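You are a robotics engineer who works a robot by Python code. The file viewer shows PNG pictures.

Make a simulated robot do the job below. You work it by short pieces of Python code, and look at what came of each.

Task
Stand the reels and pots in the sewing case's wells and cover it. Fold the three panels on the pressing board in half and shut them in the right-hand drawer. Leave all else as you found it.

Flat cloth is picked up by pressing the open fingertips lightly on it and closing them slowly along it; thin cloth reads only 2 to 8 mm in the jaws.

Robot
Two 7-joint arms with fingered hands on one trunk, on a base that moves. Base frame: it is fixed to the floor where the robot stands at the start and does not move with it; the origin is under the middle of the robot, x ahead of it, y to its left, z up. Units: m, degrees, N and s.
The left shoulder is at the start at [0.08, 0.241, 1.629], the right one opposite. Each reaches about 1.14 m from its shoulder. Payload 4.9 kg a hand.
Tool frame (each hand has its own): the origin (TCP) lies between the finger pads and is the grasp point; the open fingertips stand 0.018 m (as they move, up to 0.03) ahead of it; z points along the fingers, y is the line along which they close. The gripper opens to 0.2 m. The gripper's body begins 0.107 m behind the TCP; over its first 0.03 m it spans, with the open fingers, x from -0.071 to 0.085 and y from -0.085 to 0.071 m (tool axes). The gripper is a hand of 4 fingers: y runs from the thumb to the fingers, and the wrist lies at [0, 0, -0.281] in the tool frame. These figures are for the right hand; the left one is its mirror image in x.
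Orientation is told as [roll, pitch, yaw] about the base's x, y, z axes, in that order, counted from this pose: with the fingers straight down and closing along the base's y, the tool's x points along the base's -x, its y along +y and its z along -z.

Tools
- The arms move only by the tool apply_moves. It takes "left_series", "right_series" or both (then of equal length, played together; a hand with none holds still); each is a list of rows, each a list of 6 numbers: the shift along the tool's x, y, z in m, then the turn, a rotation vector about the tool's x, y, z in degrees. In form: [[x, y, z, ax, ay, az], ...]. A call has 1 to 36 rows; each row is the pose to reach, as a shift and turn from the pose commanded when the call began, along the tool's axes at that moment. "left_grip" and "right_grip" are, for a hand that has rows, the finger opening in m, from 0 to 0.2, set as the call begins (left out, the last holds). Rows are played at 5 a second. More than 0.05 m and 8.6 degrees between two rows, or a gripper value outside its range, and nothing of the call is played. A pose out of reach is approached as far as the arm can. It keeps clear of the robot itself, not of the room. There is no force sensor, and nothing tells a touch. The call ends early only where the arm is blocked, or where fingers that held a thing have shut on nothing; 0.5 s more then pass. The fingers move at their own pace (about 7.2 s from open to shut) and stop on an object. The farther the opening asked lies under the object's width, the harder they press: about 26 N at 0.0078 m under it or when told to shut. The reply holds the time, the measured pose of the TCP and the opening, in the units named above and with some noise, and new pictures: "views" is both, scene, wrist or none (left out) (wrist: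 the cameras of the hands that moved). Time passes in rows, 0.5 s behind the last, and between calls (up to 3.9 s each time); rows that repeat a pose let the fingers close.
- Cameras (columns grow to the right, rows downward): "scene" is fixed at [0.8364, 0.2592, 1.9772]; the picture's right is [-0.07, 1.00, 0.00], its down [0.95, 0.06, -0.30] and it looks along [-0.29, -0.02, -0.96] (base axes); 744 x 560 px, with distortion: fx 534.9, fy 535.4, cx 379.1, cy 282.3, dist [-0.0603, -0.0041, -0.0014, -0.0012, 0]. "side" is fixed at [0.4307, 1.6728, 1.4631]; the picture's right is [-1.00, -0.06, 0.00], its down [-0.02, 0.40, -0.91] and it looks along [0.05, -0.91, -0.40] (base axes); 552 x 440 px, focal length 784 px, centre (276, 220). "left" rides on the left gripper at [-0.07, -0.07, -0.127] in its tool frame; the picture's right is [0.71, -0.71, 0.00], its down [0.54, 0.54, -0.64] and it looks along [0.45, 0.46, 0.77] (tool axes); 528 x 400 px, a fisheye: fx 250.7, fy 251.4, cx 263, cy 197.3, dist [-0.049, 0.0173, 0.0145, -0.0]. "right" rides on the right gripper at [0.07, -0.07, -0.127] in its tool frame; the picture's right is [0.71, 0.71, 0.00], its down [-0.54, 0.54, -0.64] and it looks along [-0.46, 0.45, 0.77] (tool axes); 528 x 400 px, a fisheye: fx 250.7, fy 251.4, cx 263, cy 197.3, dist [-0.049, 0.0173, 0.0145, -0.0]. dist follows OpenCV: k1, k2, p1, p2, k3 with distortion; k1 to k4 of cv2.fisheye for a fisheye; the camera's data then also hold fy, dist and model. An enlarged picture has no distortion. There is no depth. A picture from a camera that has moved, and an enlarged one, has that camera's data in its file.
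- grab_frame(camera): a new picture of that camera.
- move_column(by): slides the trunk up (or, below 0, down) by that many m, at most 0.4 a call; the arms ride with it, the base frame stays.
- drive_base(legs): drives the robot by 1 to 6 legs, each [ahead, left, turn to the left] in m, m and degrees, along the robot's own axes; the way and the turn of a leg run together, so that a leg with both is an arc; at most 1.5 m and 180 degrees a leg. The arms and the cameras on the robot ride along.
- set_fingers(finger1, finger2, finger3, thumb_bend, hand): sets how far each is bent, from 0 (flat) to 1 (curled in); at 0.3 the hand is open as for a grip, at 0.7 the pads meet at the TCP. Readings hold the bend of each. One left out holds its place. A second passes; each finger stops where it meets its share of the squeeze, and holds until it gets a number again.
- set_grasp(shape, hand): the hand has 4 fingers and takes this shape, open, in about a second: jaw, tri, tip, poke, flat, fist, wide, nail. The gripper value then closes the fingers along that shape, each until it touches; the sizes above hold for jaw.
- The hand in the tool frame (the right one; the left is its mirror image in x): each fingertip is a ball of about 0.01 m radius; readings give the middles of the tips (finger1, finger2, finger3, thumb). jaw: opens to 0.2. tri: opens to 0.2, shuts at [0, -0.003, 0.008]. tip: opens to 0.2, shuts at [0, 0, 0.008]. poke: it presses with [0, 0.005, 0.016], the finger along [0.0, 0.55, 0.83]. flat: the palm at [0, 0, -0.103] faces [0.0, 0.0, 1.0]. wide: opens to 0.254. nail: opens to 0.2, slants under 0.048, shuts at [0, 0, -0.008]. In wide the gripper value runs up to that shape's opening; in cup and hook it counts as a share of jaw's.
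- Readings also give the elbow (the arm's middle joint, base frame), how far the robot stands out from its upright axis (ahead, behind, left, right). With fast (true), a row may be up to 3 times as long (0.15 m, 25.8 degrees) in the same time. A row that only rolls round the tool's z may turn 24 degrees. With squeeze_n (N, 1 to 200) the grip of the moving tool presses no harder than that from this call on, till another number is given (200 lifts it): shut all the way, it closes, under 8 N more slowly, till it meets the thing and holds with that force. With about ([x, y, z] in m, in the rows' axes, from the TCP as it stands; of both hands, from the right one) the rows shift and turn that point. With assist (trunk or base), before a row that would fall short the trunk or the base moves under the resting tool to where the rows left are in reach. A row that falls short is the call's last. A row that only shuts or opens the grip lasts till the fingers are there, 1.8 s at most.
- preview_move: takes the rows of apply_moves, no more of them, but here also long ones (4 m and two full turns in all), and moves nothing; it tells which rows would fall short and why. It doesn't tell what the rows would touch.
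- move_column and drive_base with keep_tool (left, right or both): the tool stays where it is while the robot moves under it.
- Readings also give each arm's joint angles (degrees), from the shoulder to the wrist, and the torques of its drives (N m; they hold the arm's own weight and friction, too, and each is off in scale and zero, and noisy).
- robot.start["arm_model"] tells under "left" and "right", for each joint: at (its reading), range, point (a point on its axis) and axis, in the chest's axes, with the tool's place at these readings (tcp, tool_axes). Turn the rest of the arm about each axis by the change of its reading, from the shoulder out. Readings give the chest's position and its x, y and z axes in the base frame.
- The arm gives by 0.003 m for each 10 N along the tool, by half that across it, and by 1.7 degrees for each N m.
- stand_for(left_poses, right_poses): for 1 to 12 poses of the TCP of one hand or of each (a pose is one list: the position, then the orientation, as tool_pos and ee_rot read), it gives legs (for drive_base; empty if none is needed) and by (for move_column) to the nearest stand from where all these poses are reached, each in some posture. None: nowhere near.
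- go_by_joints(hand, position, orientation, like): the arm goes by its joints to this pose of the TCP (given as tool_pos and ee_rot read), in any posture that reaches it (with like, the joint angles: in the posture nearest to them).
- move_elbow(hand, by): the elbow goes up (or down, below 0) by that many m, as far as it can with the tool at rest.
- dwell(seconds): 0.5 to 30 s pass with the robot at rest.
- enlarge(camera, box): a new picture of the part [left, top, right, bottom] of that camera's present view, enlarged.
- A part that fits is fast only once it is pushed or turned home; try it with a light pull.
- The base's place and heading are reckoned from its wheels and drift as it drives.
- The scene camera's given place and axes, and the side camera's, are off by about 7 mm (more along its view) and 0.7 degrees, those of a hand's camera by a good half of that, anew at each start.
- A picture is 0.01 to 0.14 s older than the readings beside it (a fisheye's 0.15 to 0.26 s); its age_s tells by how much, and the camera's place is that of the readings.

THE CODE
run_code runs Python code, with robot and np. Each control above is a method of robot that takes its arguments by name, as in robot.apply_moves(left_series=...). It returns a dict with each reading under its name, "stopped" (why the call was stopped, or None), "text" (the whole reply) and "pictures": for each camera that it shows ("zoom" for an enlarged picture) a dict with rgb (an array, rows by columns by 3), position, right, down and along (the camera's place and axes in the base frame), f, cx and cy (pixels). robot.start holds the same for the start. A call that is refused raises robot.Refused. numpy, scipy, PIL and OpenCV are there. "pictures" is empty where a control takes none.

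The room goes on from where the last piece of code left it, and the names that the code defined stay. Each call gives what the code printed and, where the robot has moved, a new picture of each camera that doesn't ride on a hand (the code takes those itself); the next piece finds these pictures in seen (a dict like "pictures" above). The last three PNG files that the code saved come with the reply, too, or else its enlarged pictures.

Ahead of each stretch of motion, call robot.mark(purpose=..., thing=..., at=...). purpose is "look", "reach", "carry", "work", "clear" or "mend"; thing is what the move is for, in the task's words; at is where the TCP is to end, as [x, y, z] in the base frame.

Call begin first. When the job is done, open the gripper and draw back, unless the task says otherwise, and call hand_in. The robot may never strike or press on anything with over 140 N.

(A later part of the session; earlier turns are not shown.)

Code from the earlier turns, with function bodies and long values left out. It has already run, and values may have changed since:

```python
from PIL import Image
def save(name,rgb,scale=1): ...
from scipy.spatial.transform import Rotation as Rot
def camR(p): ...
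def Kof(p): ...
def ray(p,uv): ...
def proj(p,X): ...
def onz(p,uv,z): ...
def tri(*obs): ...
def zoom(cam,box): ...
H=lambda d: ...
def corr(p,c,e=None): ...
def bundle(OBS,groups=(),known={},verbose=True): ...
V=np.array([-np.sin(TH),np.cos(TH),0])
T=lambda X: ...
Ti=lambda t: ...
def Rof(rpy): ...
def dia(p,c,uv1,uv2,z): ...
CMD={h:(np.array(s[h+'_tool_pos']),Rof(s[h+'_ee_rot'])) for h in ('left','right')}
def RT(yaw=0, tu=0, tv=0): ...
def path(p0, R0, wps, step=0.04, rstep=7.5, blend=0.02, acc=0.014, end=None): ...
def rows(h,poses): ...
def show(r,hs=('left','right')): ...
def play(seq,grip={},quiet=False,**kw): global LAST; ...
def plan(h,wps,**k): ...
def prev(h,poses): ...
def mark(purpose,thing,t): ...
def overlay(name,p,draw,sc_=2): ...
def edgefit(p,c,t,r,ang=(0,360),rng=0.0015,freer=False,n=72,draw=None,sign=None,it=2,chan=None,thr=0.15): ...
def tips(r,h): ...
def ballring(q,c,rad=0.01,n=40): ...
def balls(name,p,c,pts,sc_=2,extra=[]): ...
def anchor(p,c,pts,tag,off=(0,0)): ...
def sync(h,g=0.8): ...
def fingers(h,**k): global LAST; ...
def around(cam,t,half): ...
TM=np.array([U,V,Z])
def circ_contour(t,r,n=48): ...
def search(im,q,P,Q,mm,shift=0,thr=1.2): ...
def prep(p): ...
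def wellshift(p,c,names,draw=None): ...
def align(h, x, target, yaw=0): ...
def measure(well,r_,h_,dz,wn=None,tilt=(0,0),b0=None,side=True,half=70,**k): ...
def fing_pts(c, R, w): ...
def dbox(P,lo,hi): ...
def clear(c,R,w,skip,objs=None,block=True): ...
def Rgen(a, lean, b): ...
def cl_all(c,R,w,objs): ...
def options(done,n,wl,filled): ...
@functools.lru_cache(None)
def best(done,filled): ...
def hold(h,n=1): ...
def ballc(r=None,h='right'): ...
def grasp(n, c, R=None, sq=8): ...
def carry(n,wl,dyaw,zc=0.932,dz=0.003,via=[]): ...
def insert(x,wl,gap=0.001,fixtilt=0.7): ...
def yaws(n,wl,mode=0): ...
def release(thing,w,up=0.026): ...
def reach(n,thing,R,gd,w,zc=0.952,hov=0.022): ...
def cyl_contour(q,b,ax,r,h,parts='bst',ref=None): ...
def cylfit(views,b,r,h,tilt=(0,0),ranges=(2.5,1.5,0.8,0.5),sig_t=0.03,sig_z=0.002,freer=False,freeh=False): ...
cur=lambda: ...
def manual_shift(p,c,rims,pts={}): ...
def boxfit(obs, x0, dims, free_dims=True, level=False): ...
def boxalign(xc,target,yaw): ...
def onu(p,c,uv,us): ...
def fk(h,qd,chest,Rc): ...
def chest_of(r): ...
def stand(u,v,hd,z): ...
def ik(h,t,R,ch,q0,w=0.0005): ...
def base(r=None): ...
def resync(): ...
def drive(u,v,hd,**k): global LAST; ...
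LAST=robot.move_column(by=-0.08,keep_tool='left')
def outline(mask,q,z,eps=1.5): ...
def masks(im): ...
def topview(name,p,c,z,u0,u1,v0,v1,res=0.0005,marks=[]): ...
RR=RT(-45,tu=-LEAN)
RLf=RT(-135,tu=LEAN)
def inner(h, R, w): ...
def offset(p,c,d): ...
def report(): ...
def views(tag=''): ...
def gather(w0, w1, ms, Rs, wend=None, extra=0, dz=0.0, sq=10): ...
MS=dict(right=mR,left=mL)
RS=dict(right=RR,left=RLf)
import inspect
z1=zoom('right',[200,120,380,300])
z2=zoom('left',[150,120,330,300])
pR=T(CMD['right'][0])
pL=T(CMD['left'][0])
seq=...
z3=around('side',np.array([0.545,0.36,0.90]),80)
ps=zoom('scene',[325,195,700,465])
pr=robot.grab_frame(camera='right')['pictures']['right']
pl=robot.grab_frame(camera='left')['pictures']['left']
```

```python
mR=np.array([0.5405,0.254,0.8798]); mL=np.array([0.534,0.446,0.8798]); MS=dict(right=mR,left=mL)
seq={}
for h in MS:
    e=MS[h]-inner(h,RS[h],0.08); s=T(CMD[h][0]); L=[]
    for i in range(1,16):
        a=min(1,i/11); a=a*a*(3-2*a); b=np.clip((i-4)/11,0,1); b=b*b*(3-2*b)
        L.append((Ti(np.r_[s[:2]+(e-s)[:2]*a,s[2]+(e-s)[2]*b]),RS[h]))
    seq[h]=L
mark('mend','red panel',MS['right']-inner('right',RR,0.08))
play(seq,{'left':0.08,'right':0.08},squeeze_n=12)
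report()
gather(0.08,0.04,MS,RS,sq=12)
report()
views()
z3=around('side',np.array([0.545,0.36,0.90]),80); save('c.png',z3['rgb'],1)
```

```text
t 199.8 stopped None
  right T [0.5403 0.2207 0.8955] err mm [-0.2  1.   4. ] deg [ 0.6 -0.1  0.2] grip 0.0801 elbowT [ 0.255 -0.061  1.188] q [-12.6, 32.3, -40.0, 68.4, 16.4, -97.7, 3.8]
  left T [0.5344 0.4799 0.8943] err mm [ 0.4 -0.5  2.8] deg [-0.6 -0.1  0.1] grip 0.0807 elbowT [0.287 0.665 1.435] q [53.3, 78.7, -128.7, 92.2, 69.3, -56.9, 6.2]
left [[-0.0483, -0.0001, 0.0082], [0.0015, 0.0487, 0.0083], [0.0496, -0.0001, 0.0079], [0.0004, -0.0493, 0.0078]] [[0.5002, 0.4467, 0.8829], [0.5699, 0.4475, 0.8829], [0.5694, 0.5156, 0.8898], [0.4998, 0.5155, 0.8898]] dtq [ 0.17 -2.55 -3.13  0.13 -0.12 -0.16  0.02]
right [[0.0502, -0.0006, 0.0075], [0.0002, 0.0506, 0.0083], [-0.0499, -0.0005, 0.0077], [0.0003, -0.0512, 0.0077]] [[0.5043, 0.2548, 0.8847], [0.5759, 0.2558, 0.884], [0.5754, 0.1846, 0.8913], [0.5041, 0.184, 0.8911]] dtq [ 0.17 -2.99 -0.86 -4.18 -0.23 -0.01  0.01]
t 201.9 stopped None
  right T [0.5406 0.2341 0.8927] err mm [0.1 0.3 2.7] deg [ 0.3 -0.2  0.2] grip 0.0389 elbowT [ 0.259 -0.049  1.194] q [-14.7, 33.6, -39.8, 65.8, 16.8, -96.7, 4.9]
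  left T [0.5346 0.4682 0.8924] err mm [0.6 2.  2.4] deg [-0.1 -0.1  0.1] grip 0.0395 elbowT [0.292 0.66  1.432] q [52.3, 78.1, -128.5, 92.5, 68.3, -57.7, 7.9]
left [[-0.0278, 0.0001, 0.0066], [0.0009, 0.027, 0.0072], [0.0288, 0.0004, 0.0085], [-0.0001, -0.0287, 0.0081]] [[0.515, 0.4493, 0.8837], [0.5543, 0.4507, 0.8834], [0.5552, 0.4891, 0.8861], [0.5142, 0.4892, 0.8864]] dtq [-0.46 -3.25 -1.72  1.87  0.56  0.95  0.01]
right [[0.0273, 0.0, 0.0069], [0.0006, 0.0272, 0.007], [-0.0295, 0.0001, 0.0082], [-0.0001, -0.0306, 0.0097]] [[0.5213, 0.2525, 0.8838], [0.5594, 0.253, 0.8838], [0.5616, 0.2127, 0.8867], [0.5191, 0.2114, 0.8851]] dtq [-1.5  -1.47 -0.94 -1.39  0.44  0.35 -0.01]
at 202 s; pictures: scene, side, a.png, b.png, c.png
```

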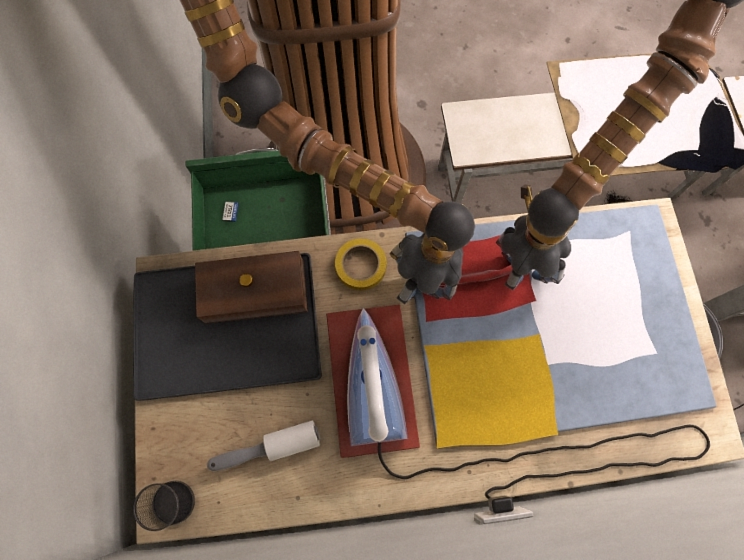

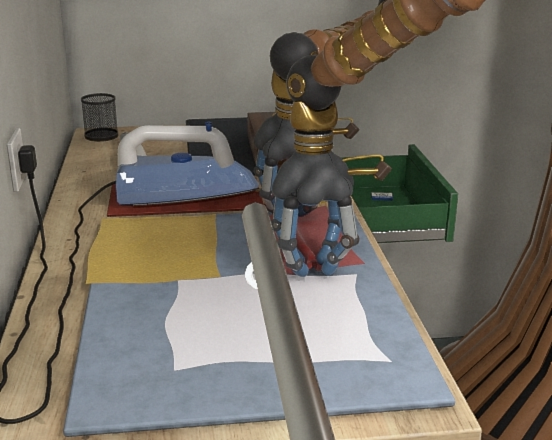

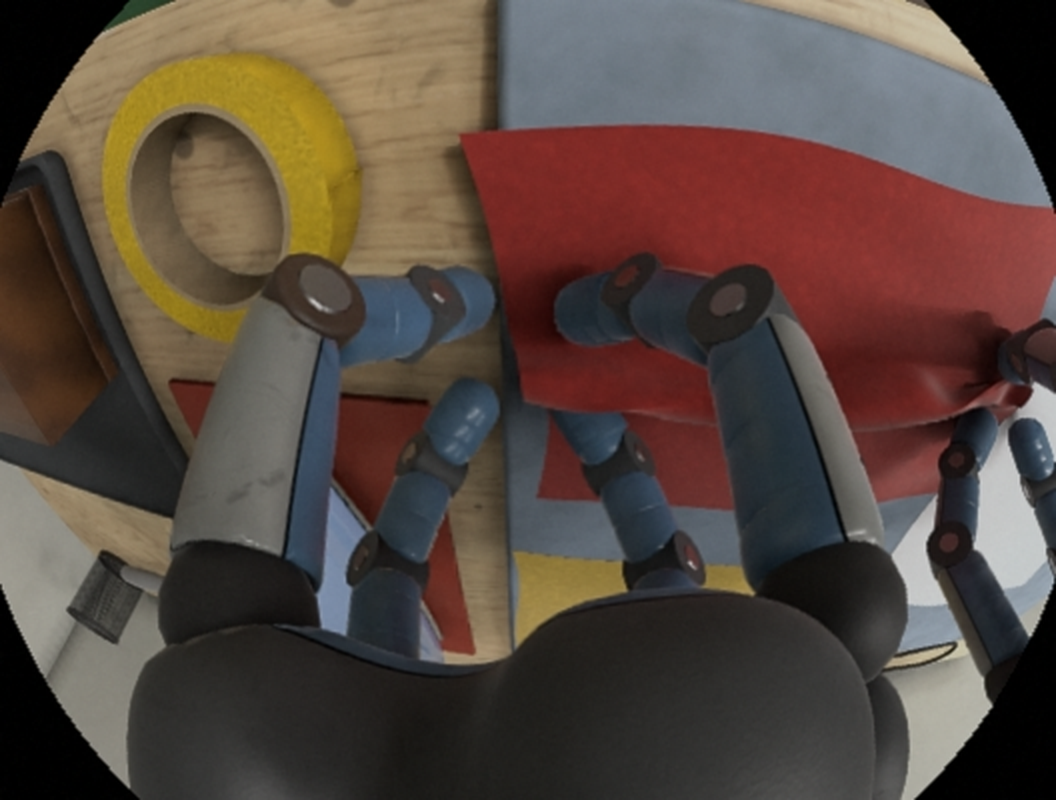

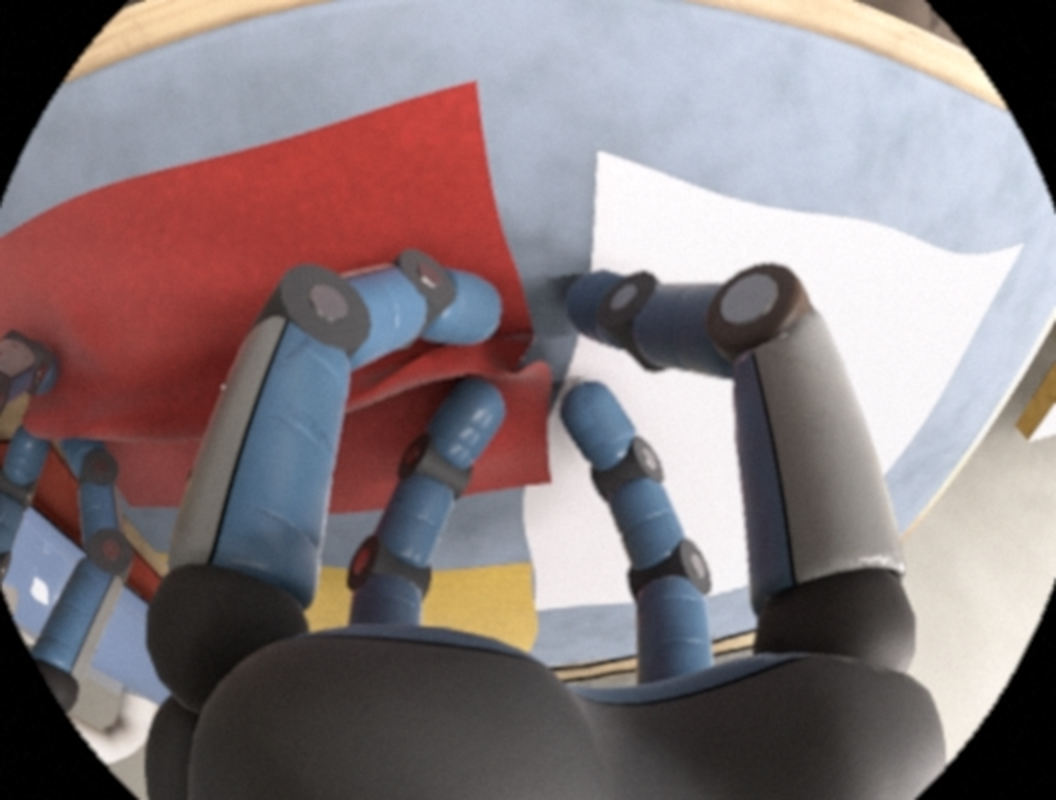

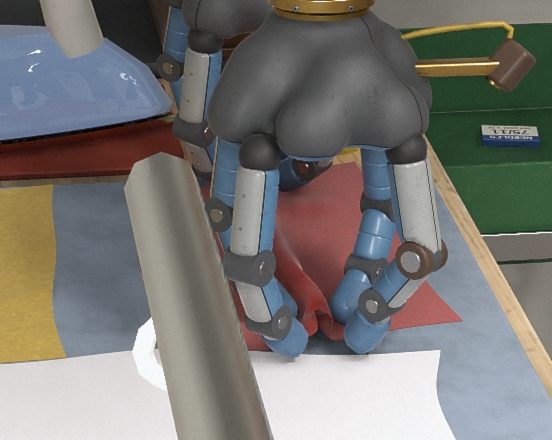

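```python
def gather2(w0,ms,Rs,dz0=0.0,dz1=0.002,sq=12,extra=3,wstop=0.010):
    n=int(np.ceil((w0-wstop)/0.00556)); ws=list(np.maximum(w0-0.00556*np.arange(1,n+1),wstop))+[wstop]*extra
    dzs=[dz0+(dz1-dz0)*np.clip((0.034-w)/0.024,0,1) for w in ws]
    seq={h:[(Ti(ms[h]+[0,0,d]-inner(h,Rs[h],w)),Rs[h]) for w,d in zip(ws,dzs)] for h in ms}
    return play(seq,{h:0.0 for h in ms},squeeze_n=sq)
gather2(0.04,MS,RS,dz0=0.0008,dz1=0.0022,sq=14)
report()
z1=zoom('right',[200,120,380,300]); z2=zoom('left',[150,120,330,300])
save('a.png',np.hstack([z1['rgb'],z2['rgb']]),1)
pR=T(CMD['right'][0]); pL=T(CMD['left'][0]); print(pR,pL)
mark('work','red panel',pR+[0,0,0.045])
seq={'right':[(Ti(pR+[0,0.0002*i,dz]),RR) for i,dz in enumerate([0.005,0.012,0.021,0.032,0.045])],
     'left':[(Ti(pL+[0,-0.0002*i,dz]),RLf) for i,dz in enumerate([0.005,0.012,0.021,0.032,0.045])]}
play(seq)
report()
save('b.png',np.hstack([robot.grab_frame(camera=c)['pictures'][c]['rgb'] for c in ('right','left')]),1.5)
z3=around('side',np.array([0.545,0.36,0.90]),80); save('c.png',z3['rgb'],1)
```

```text
t 204.2 stopped None
  right T [0.5402 0.2456 0.8944] err mm [-0.3  1.4  3.3] deg [ 0.4 -0.2  0.2] grip 0.0 elbowT [ 0.263 -0.042  1.199] q [-16.1, 34.6, -39.5, 64.4, 17.4, -96.2, 5.6]
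  left T [0.5355 0.4547 0.894 ] err mm [ 1.5 -1.   2.9] deg [-0.3 -0.1 -0. ] grip 0.0 elbowT [0.297 0.655 1.43 ] q [51.5, 77.9, -128.0, 92.9, 68.1, -58.3, 8.9]
left [[-0.012, -0.002, 0.0098], [0.0013, 0.0112, 0.0085], [0.0132, 0.0018, 0.0103], [-0.0003, -0.0083, 0.0105]] [[0.5256, 0.4487, 0.8835], [0.5444, 0.4486, 0.8849], [0.5461, 0.4638, 0.8846], [0.5294, 0.4614, 0.8841]] dtq [ 1.18 -2.31 -3.6   0.29 -0.13 -0.1   0.01]
right [[0.0118, -0.0019, 0.0096], [-0.0025, 0.012, 0.0088], [-0.0113, 0.0021, 0.0111], [0.0005, -0.0094, 0.0097]] [[0.5305, 0.2516, 0.8841], [0.5505, 0.2515, 0.885], [0.5498, 0.2381, 0.884], [0.5333, 0.2384, 0.8853]] dtq [ 0.5  -1.44 -0.53 -3.68 -0.32 -0.28  0.03]
[0.5405 0.2443 0.8911] [0.534  0.4557 0.8911]
t 205.8 stopped None
  right T [0.5398 0.2451 0.9364] err mm [-0.7  0.   0.3] deg [ 0.1 -0.2  0.2] grip 0.0 elbowT [ 0.27  -0.048  1.201] q [-14.4, 35.2, -40.7, 70.2, 18.4, -102.0, 6.7]
  left T [0.5347 0.4546 0.9363] err mm [ 0.7 -0.3  0.2] deg [-0.1 -0.1 -0. ] grip 0.0 elbowT [0.294 0.666 1.459] q [52.8, 81.7, -126.3, 97.9, 69.8, -60.7, 10.2]
left [[-0.012, -0.002, 0.0098], [0.0018, 0.0109, 0.0101], [0.013, 0.0029, 0.0111], [-0.0003, -0.0083, 0.0105]] [[0.5248, 0.4486, 0.9258], [0.5437, 0.4492, 0.9256], [0.5459, 0.4628, 0.926], [0.5286, 0.4613, 0.9264]] dtq [ 0.19 -0.8   0.26  0.84  0.13 -0.13 -0.06]
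right [[0.0118, -0.0019, 0.0096], [-0.0025, 0.012, 0.0088], [-0.0113, 0.0021, 0.0111], [0.0005, -0.0094, 0.0097]] [[0.5301, 0.2511, 0.9261], [0.5501, 0.2509, 0.927], [0.5493, 0.2375, 0.9261], [0.5329, 0.2378, 0.9274]] dtq [-1.14  1.68  0.5  -0.2   0.04 -0.13 -0.02]
at 207 s; pictures: scene, side, a.png, b.png, c.png
```

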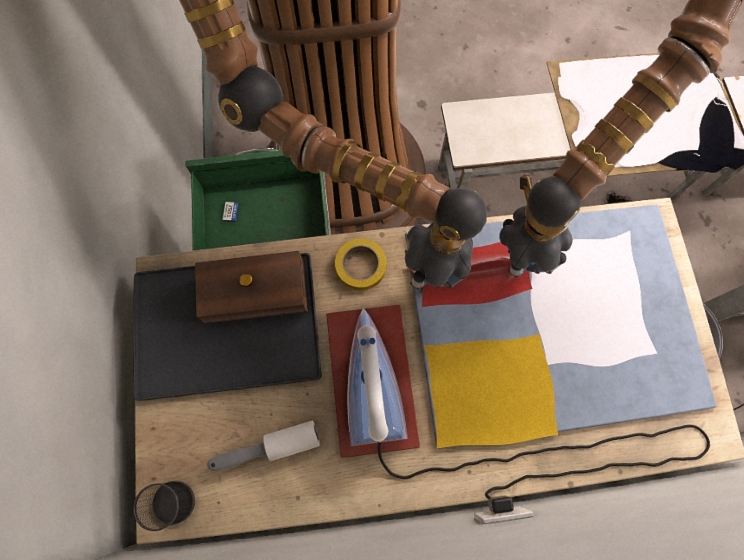

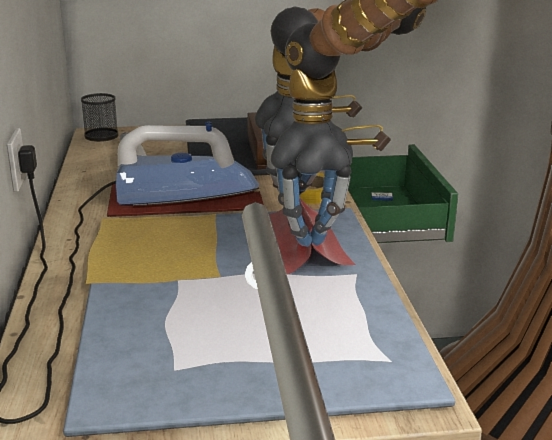

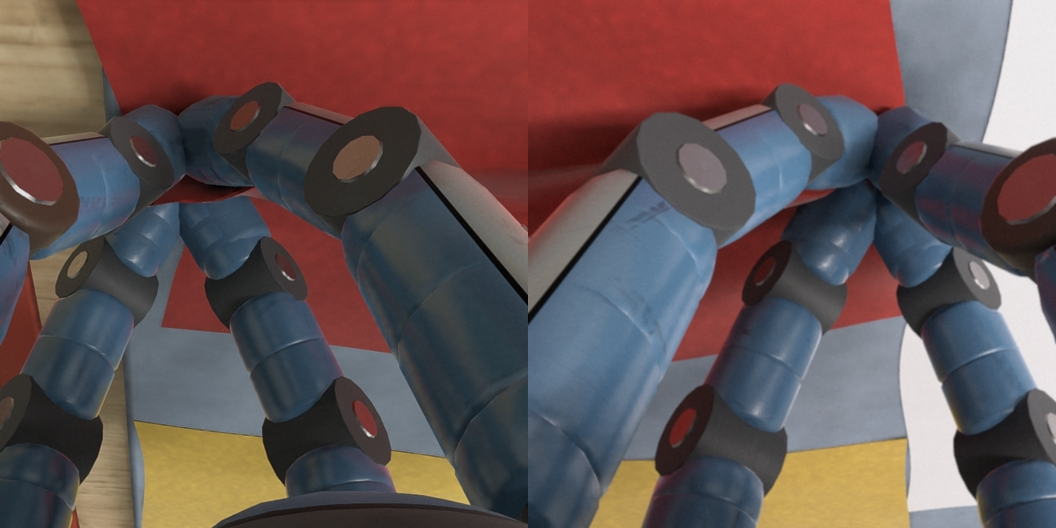

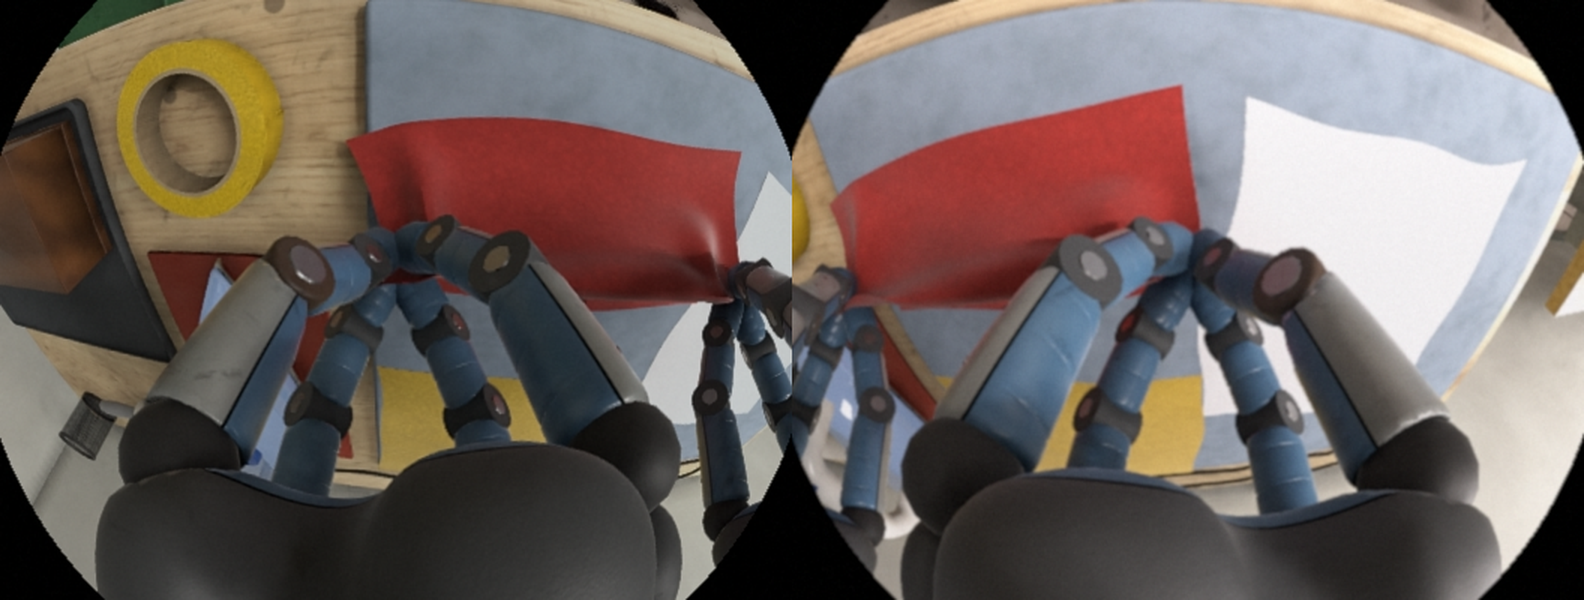

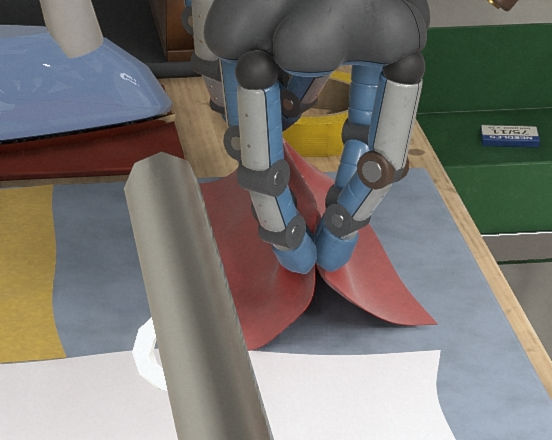

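```python
def tiltR(R,a):  # lean the hand's body toward the robot by a degrees (turn about the table's v)
    return Rot.from_rotvec(-np.radians(a)*V).as_matrix()@R
print((TM@tiltR(RR,25))[:,2].round(3))
def pair(wps,off,**k):
    # wps: (centre, tilt); off: each hand's offset from the centre (dict or list of dicts)
    out={}
    c0=(T(CMD['left'][0])+T(CMD['right'][0]))/2
    base_=path(Ti(c0),CMD['right'][1],[(Ti(np.array(c)),tiltR(RS['right'],a)) for c,a in wps],**k)
    n=len(base_)
    for h in ('right','left'):
        o0=T(CMD[h][0])-c0; rel=CMD['right'][1].T@CMD[h][1]
        out[h]=[(Ti(T(p)+o0+(np.array(off[h])-o0)*min(1,(i+1)/min(n,8))),R@rel) for i,(p,R) in enumerate(base_)]
    return out
def prev2(seq):
    a={h+'_series':rows(h,v[:36]) for h,v in seq.items()}
    print(len(seq['right']),robot.preview_move(**a)['text'])
OFF=dict(right=[0.0,-0.1045,0],left=[0.0,0.1045,0])
seq=pair([((0.53,0.35,1.0),6),((0.33,0.34,1.0),25),((0.31,-0.1175,0.95),25),((0.33,-0.1175,0.84),25)],OFF,step=0.04,blend=0.05)
prev2(seq)
```

```text
[ 0.42  -0.105 -0.901]
24 every row is in reach
left fingertips at the last pose, as now bent (base frame): [[0.324, 0.041, 0.826], [0.341, 0.045, 0.834], [0.34, 0.059, 0.836], [0.324, 0.055, 0.828]]
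right fingertips at the last pose, as now bent (base frame): [[0.36, -0.153, 0.825], [0.377, -0.15, 0.834], [0.38, -0.163, 0.833], [0.365, -0.166, 0.827]]
at 211 s; pictures: scene, side
```

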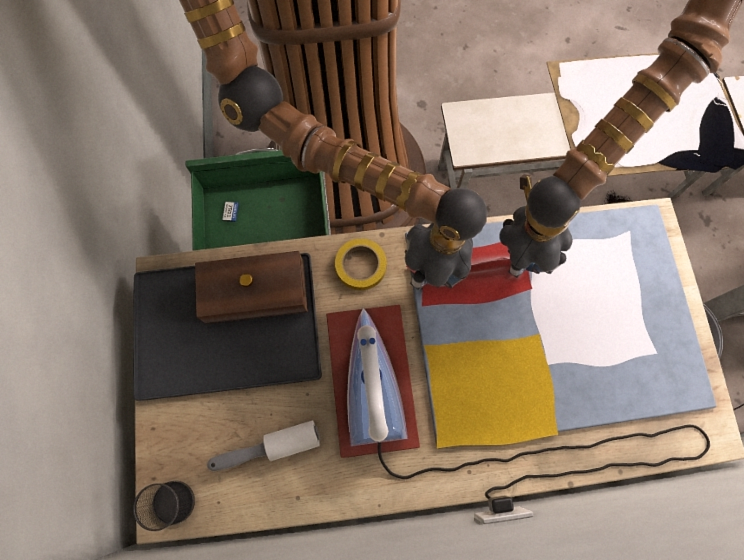

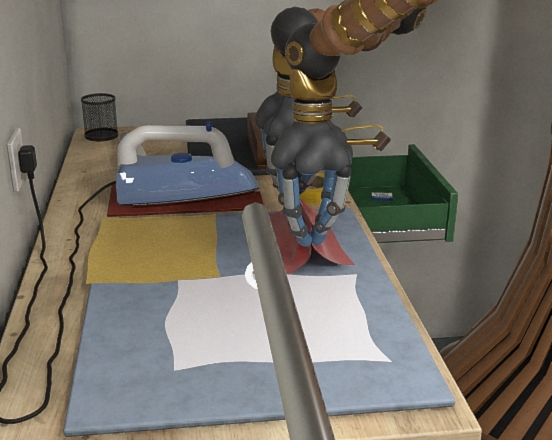

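```python
mark('carry','red panel',np.array([0.33,-0.222,0.84]))
seq=pair([((0.53,0.35,1.0),5),((0.36,0.33,1.0),22)],OFF,step=0.035,blend=0.04,acc=0.01)
play(seq)
report()
save('b.png',np.hstack([robot.grab_frame(camera=c)['pictures'][c]['rgb'] for c in ('right','left')]),1.5)
z3=around('side',np.array([0.38,0.36,0.96]),80); save('c.png',z3['rgb'],1)
```

```text
t 213.3 stopped None
  right T [0.3596 0.2255 0.9991] err mm [-0.4 -0.  -0.9] deg [ 0.2 -0.2  0.3] grip 0.0 elbowT [ 0.087 -0.101  1.11 ] q [-6.5, 8.7, -56.0, 112.1, -16.3, -110.8, 11.8]
  left T [0.3607 0.4346 1.0003] err mm [0.7 0.1 0.3] deg [-0.2  0.2 -0.2] grip 0.0 elbowT [0.139 0.753 1.452] q [75.3, 81.5, -139.4, 137.8, 20.2, -69.3, 41.5]
left [[-0.012, -0.002, 0.0098], [0.0018, 0.0109, 0.0101], [0.013, 0.0029, 0.0111], [-0.0003, -0.0089, 0.0094]] [[0.3554, 0.4286, 0.9869], [0.373, 0.4292, 0.9937], [0.375, 0.4428, 0.9949], [0.3579, 0.4416, 0.9898]] dtq [-0.04 -5.72 -3.25  5.56 -0.49 -0.13 -0.03]
right [[0.0118, -0.0019, 0.0096], [-0.0025, 0.012, 0.0088], [-0.0113, 0.0021, 0.0111], [0.0005, -0.0094, 0.0097]] [[0.3544, 0.2314, 0.9859], [0.3726, 0.2313, 0.9942], [0.3723, 0.2179, 0.9931], [0.3565, 0.2182, 0.9881]] dtq [ -0.3  -10.89  -2.36   0.3   -0.52   0.16   0.02]
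at 214 s; pictures: scene, side, b.png, c.png
```

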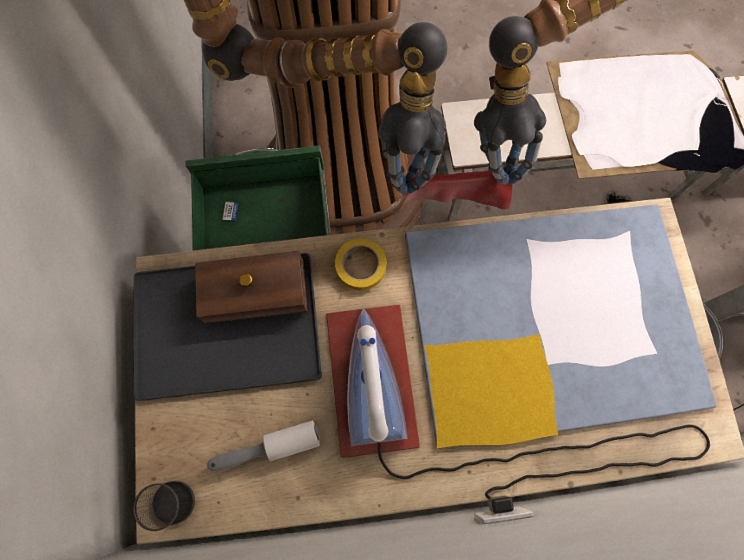

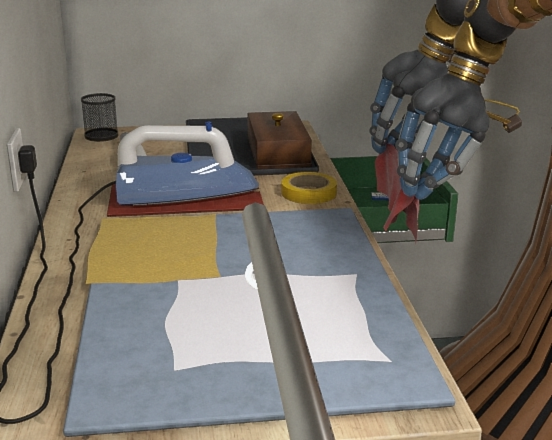

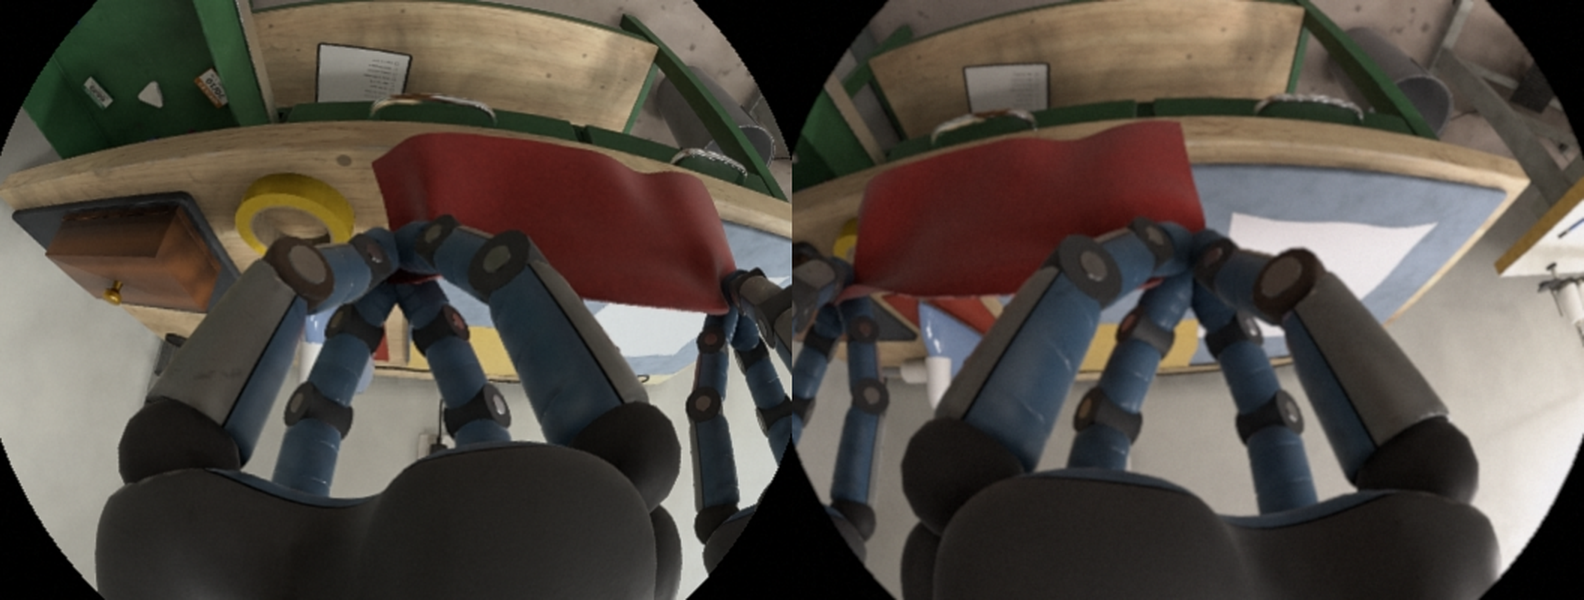

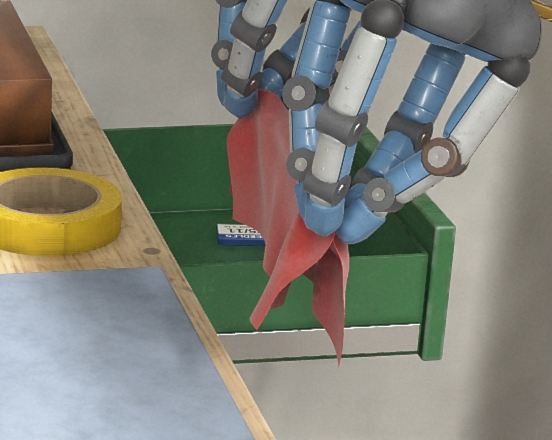

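```python
pr=robot.grab_frame(camera='right')['pictures']['right']
zz=zoom('right',[20,0,190,130]); save('a.png',zz['rgb'],1.5)
topview('b.png',zz,'right',0.714,0.15,0.60,-0.32,0.10,res=0.0006)
ps=zoom('scene',[170,130,350,270])
topview('c.png',ps,'scene',0.714,0.05,0.40,-0.32,0.10,res=0.0006)
```

```text
at 219 s; pictures: a.png, b.png, c.png
```

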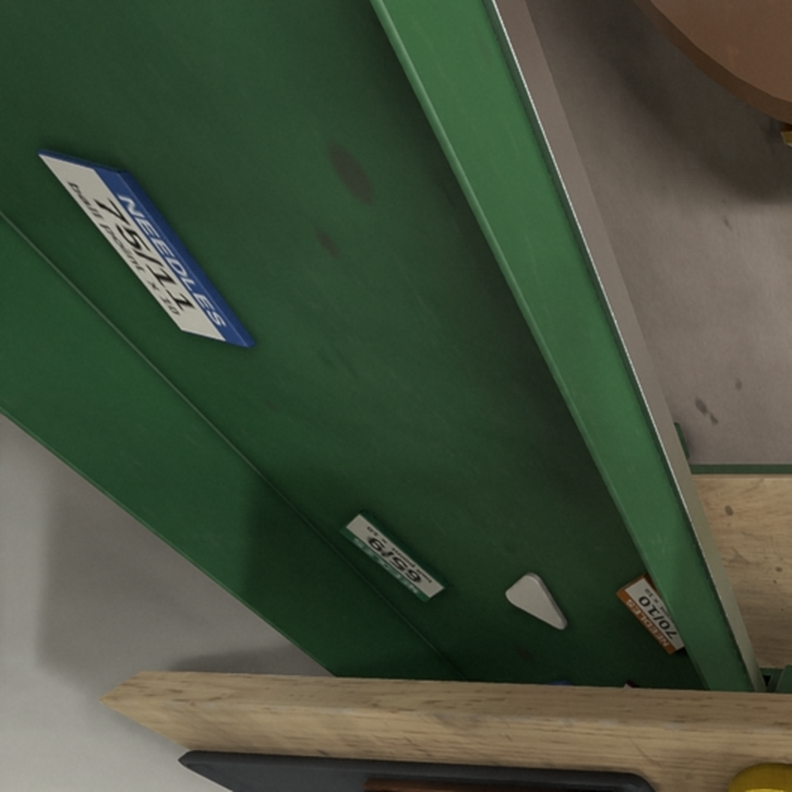

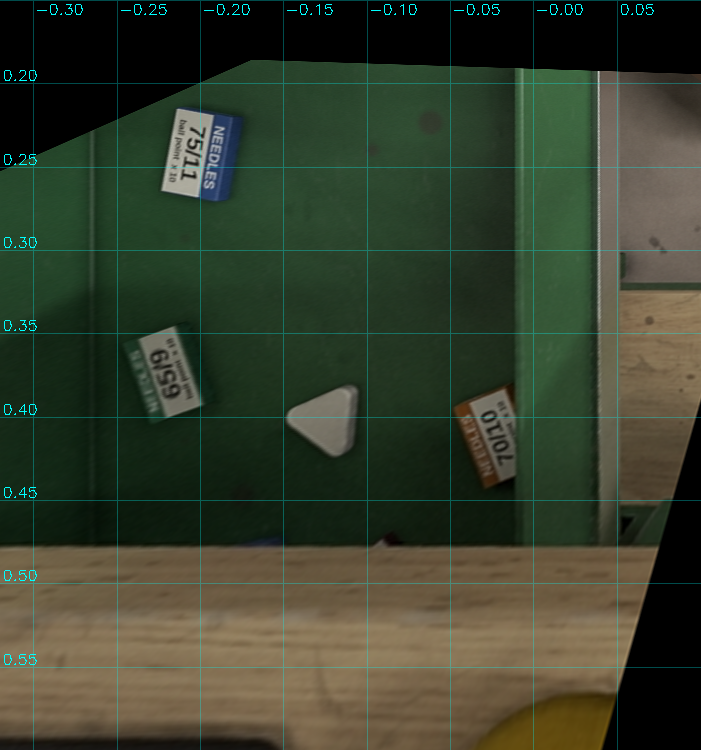

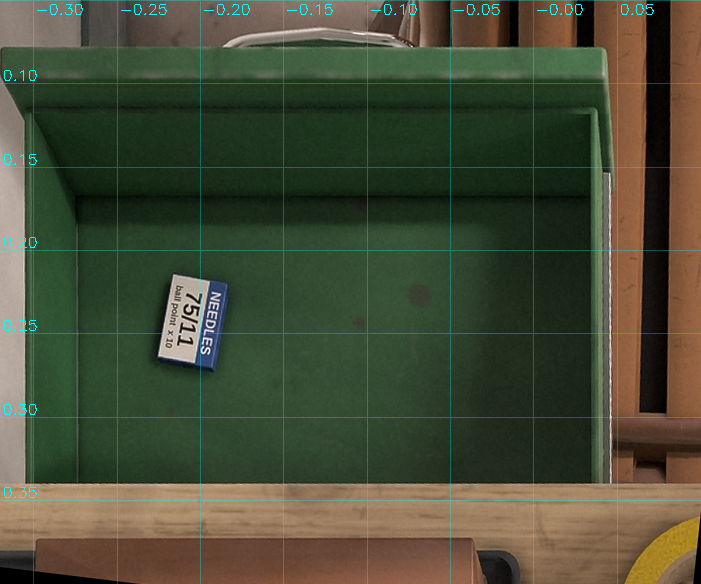

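```python
mark('carry','red panel',np.array([0.32,-0.222,0.89]))
seq=pair([((0.31,0.22,0.98),25),((0.31,-0.1175,0.95),30),((0.32,-0.1175,0.89),30)],OFF,step=0.04,blend=0.04,acc=0.01,end=0.006)
prev2(seq)
play(seq)
report()
pr=robot.grab_frame(camera='right')['pictures']['right']; pl=robot.grab_frame(camera='left')['pictures']['left']
save('b.png',np.hstack([pr['rgb'],pl['rgb']]),1.5)
topview('a1.png',pr,'right',0.793,0.15,0.45,-0.35,0.10,res=0.0006); topview('a2.png',pl,'left',0.793,0.15,0.45,-0.35,0.10,res=0.0006)
save('a.png',np.hstack([np.array(Image.open('a1.png')),np.array(Image.open('a2.png'))]),1)
z3=around('side',np.array([0.32,-0.05,0.83]),70); save('c.png',z3['rgb'],1)
```

```text
19 every row is in reach
left fingertips at the last pose, as now bent (base frame): [[0.315, 0.04, 0.875], [0.331, 0.043, 0.885], [0.33, 0.057, 0.887], [0.315, 0.053, 0.878]]
right fingertips at the last pose, as now bent (base frame): [[0.351, -0.155, 0.874], [0.367, -0.152, 0.885], [0.371, -0.165, 0.884], [0.356, -0.168, 0.877]]
t 223.8 stopped None
  right T [ 0.3203 -0.2226  0.8881] err mm [ 0.3 -0.6 -1.9] deg [ 0.4 -0.2 -0.1] grip 0.0 elbowT [-0.234 -0.168  1.167] q [-4.2, -37.0, 9.0, 127.3, 0.5, -60.3, -44.9]
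  left T [ 0.3209 -0.0129  0.8889] err mm [ 0.9  0.1 -1.1] deg [ 0.2 -0.1  0.1] grip 0.0 elbowT [0.178 0.373 1.137] q [23.7, 25.1, -111.8, 104.7, -7.1, -101.0, 44.5]
left [[-0.012, -0.002, 0.0098], [0.0018, 0.0109, 0.0101], [0.0131, 0.0022, 0.0102], [-0.0003, -0.0089, 0.0094]] [[0.3176, -0.0188, 0.8748], [0.334, -0.0182, 0.8841], [0.3349, -0.0041, 0.8863], [0.3196, -0.0058, 0.8781]] dtq [  0.42 -15.29  -6.08   9.66  -0.84  -0.19  -0.02]
right [[0.0118, -0.0019, 0.0096], [-0.0025, 0.012, 0.0088], [-0.0113, 0.0021, 0.0111], [0.0005, -0.0094, 0.0097]] [[0.3171, -0.2165, 0.8744], [0.3339, -0.2168, 0.8851], [0.3336, -0.2302, 0.8839], [0.3187, -0.2298, 0.8768]] dtq [ -0.7  -23.41  -2.21   2.12  -0.02   0.98  -0.06]
at 224 s; pictures: scene, side, a2.png, a.png, c.png
```

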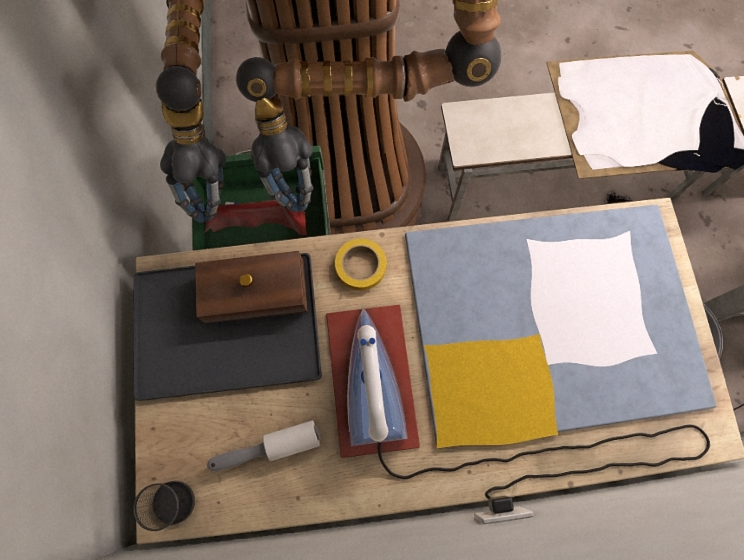

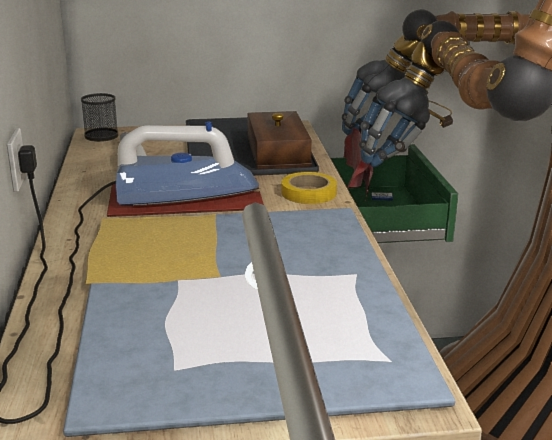

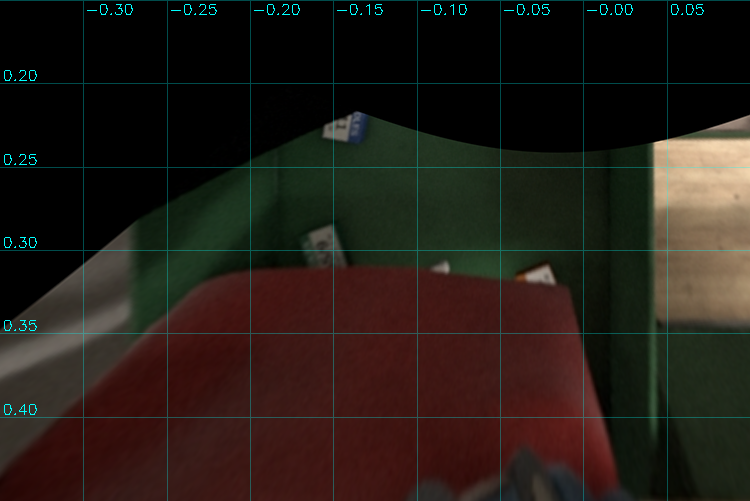

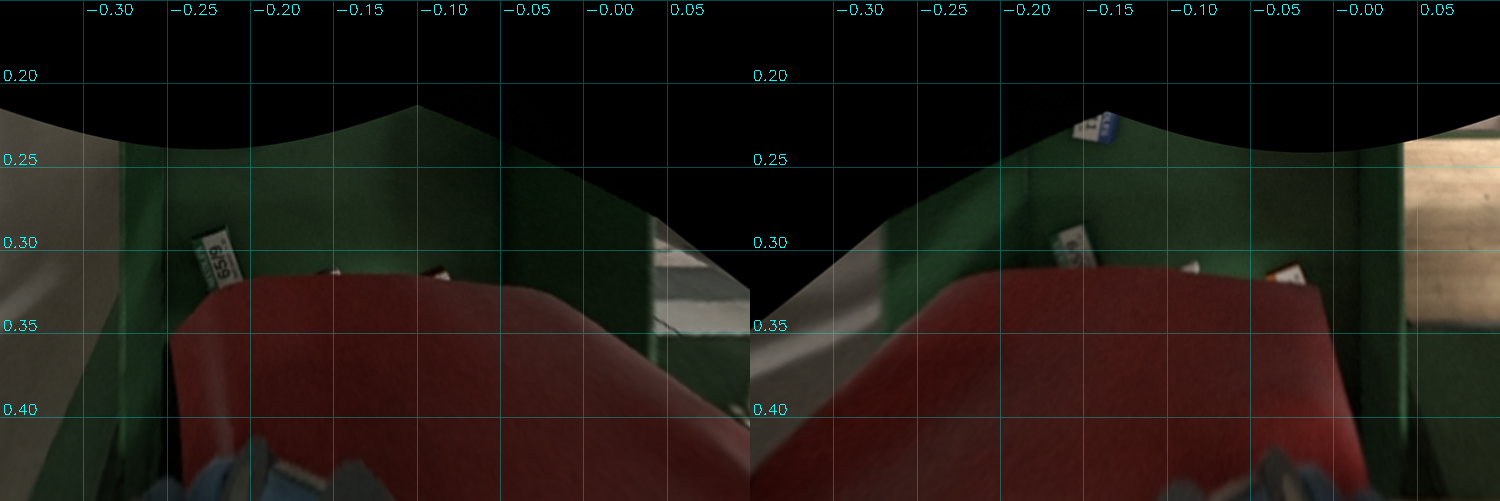

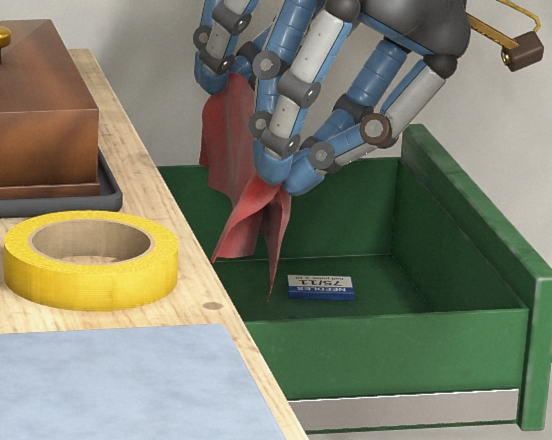

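```python
mark('carry','red panel',np.array([0.268,-0.222,0.748]))
VC=-0.1178
seq=pair([((0.338,VC,0.855),30),((0.368,VC,0.812),30),((0.338,VC,0.797),27),((0.31,VC,0.781),22),((0.285,VC,0.763),16),((0.268,VC,0.748),10)],OFF,step=0.014,rstep=4,blend=0.008,acc=0.006,end=0.004)
prev2(seq)
play(seq)
report()
pr=robot.grab_frame(camera='right')['pictures']['right']; pl=robot.grab_frame(camera='left')['pictures']['left']
save('b.png',np.hstack([pr['rgb'],pl['rgb']]),1.5)
ps=zoom('scene',[170,130,350,270]); save('a.png',ps['rgb'],1.3)
z3=around('side',np.array([0.30,-0.05,0.79]),70); save('c.png',z3['rgb'],1)
```

```text
18 every row is in reach
left fingertips at the last pose, as now bent (base frame): [[0.26, 0.029, 0.735], [0.278, 0.033, 0.738], [0.277, 0.048, 0.74], [0.26, 0.043, 0.737]]
right fingertips at the last pose, as now bent (base frame): [[0.296, -0.165, 0.734], [0.315, -0.161, 0.738], [0.318, -0.175, 0.738], [0.301, -0.178, 0.736]]
t 228.2 stopped None
  right T [ 0.2683 -0.2221  0.746 ] err mm [ 0.3  0.2 -2. ] deg [ 0.2 -0.  -0.1] grip 0.0 elbowT [-0.178 -0.166  1.138] q [-4.9, -29.0, 8.6, 108.2, -1.3, -69.2, -46.2]
  left T [ 0.2679 -0.0126  0.747 ] err mm [-0.1  0.7 -1. ] deg [0.2 0.3 0.1] grip 0.0 elbowT [0.143 0.354 1.123] q [22.9, 19.2, -105.8, 86.4, 8.0, -86.1, 37.7]
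left [[-0.0119, -0.0006, 0.0102], [0.0018, 0.0109, 0.0101], [0.0135, 0.0031, 0.0102], [-0.0003, -0.0089, 0.0094]] [[0.2611, -0.0194, 0.7347], [0.2786, -0.0179, 0.7379], [0.2811, -0.0041, 0.7398], [0.263, -0.0055, 0.7373]] dtq [  0.83 -15.52  -7.24   9.42  -0.22  -0.08   0.  ]
right [[0.0118, -0.0019, 0.0096], [-0.0021, 0.0106, 0.0104], [-0.0113, 0.0021, 0.0111], [0.0005, -0.0094, 0.0097]] [[0.2605, -0.216, 0.7342], [0.279, -0.2172, 0.7368], [0.2794, -0.2297, 0.7374], [0.2629, -0.2293, 0.7359]] dtq [ -0.62 -21.66  -2.81   0.76  -0.03   0.28   0.  ]
at 229 s; pictures: scene, side, b.png, a.png, c.png
```

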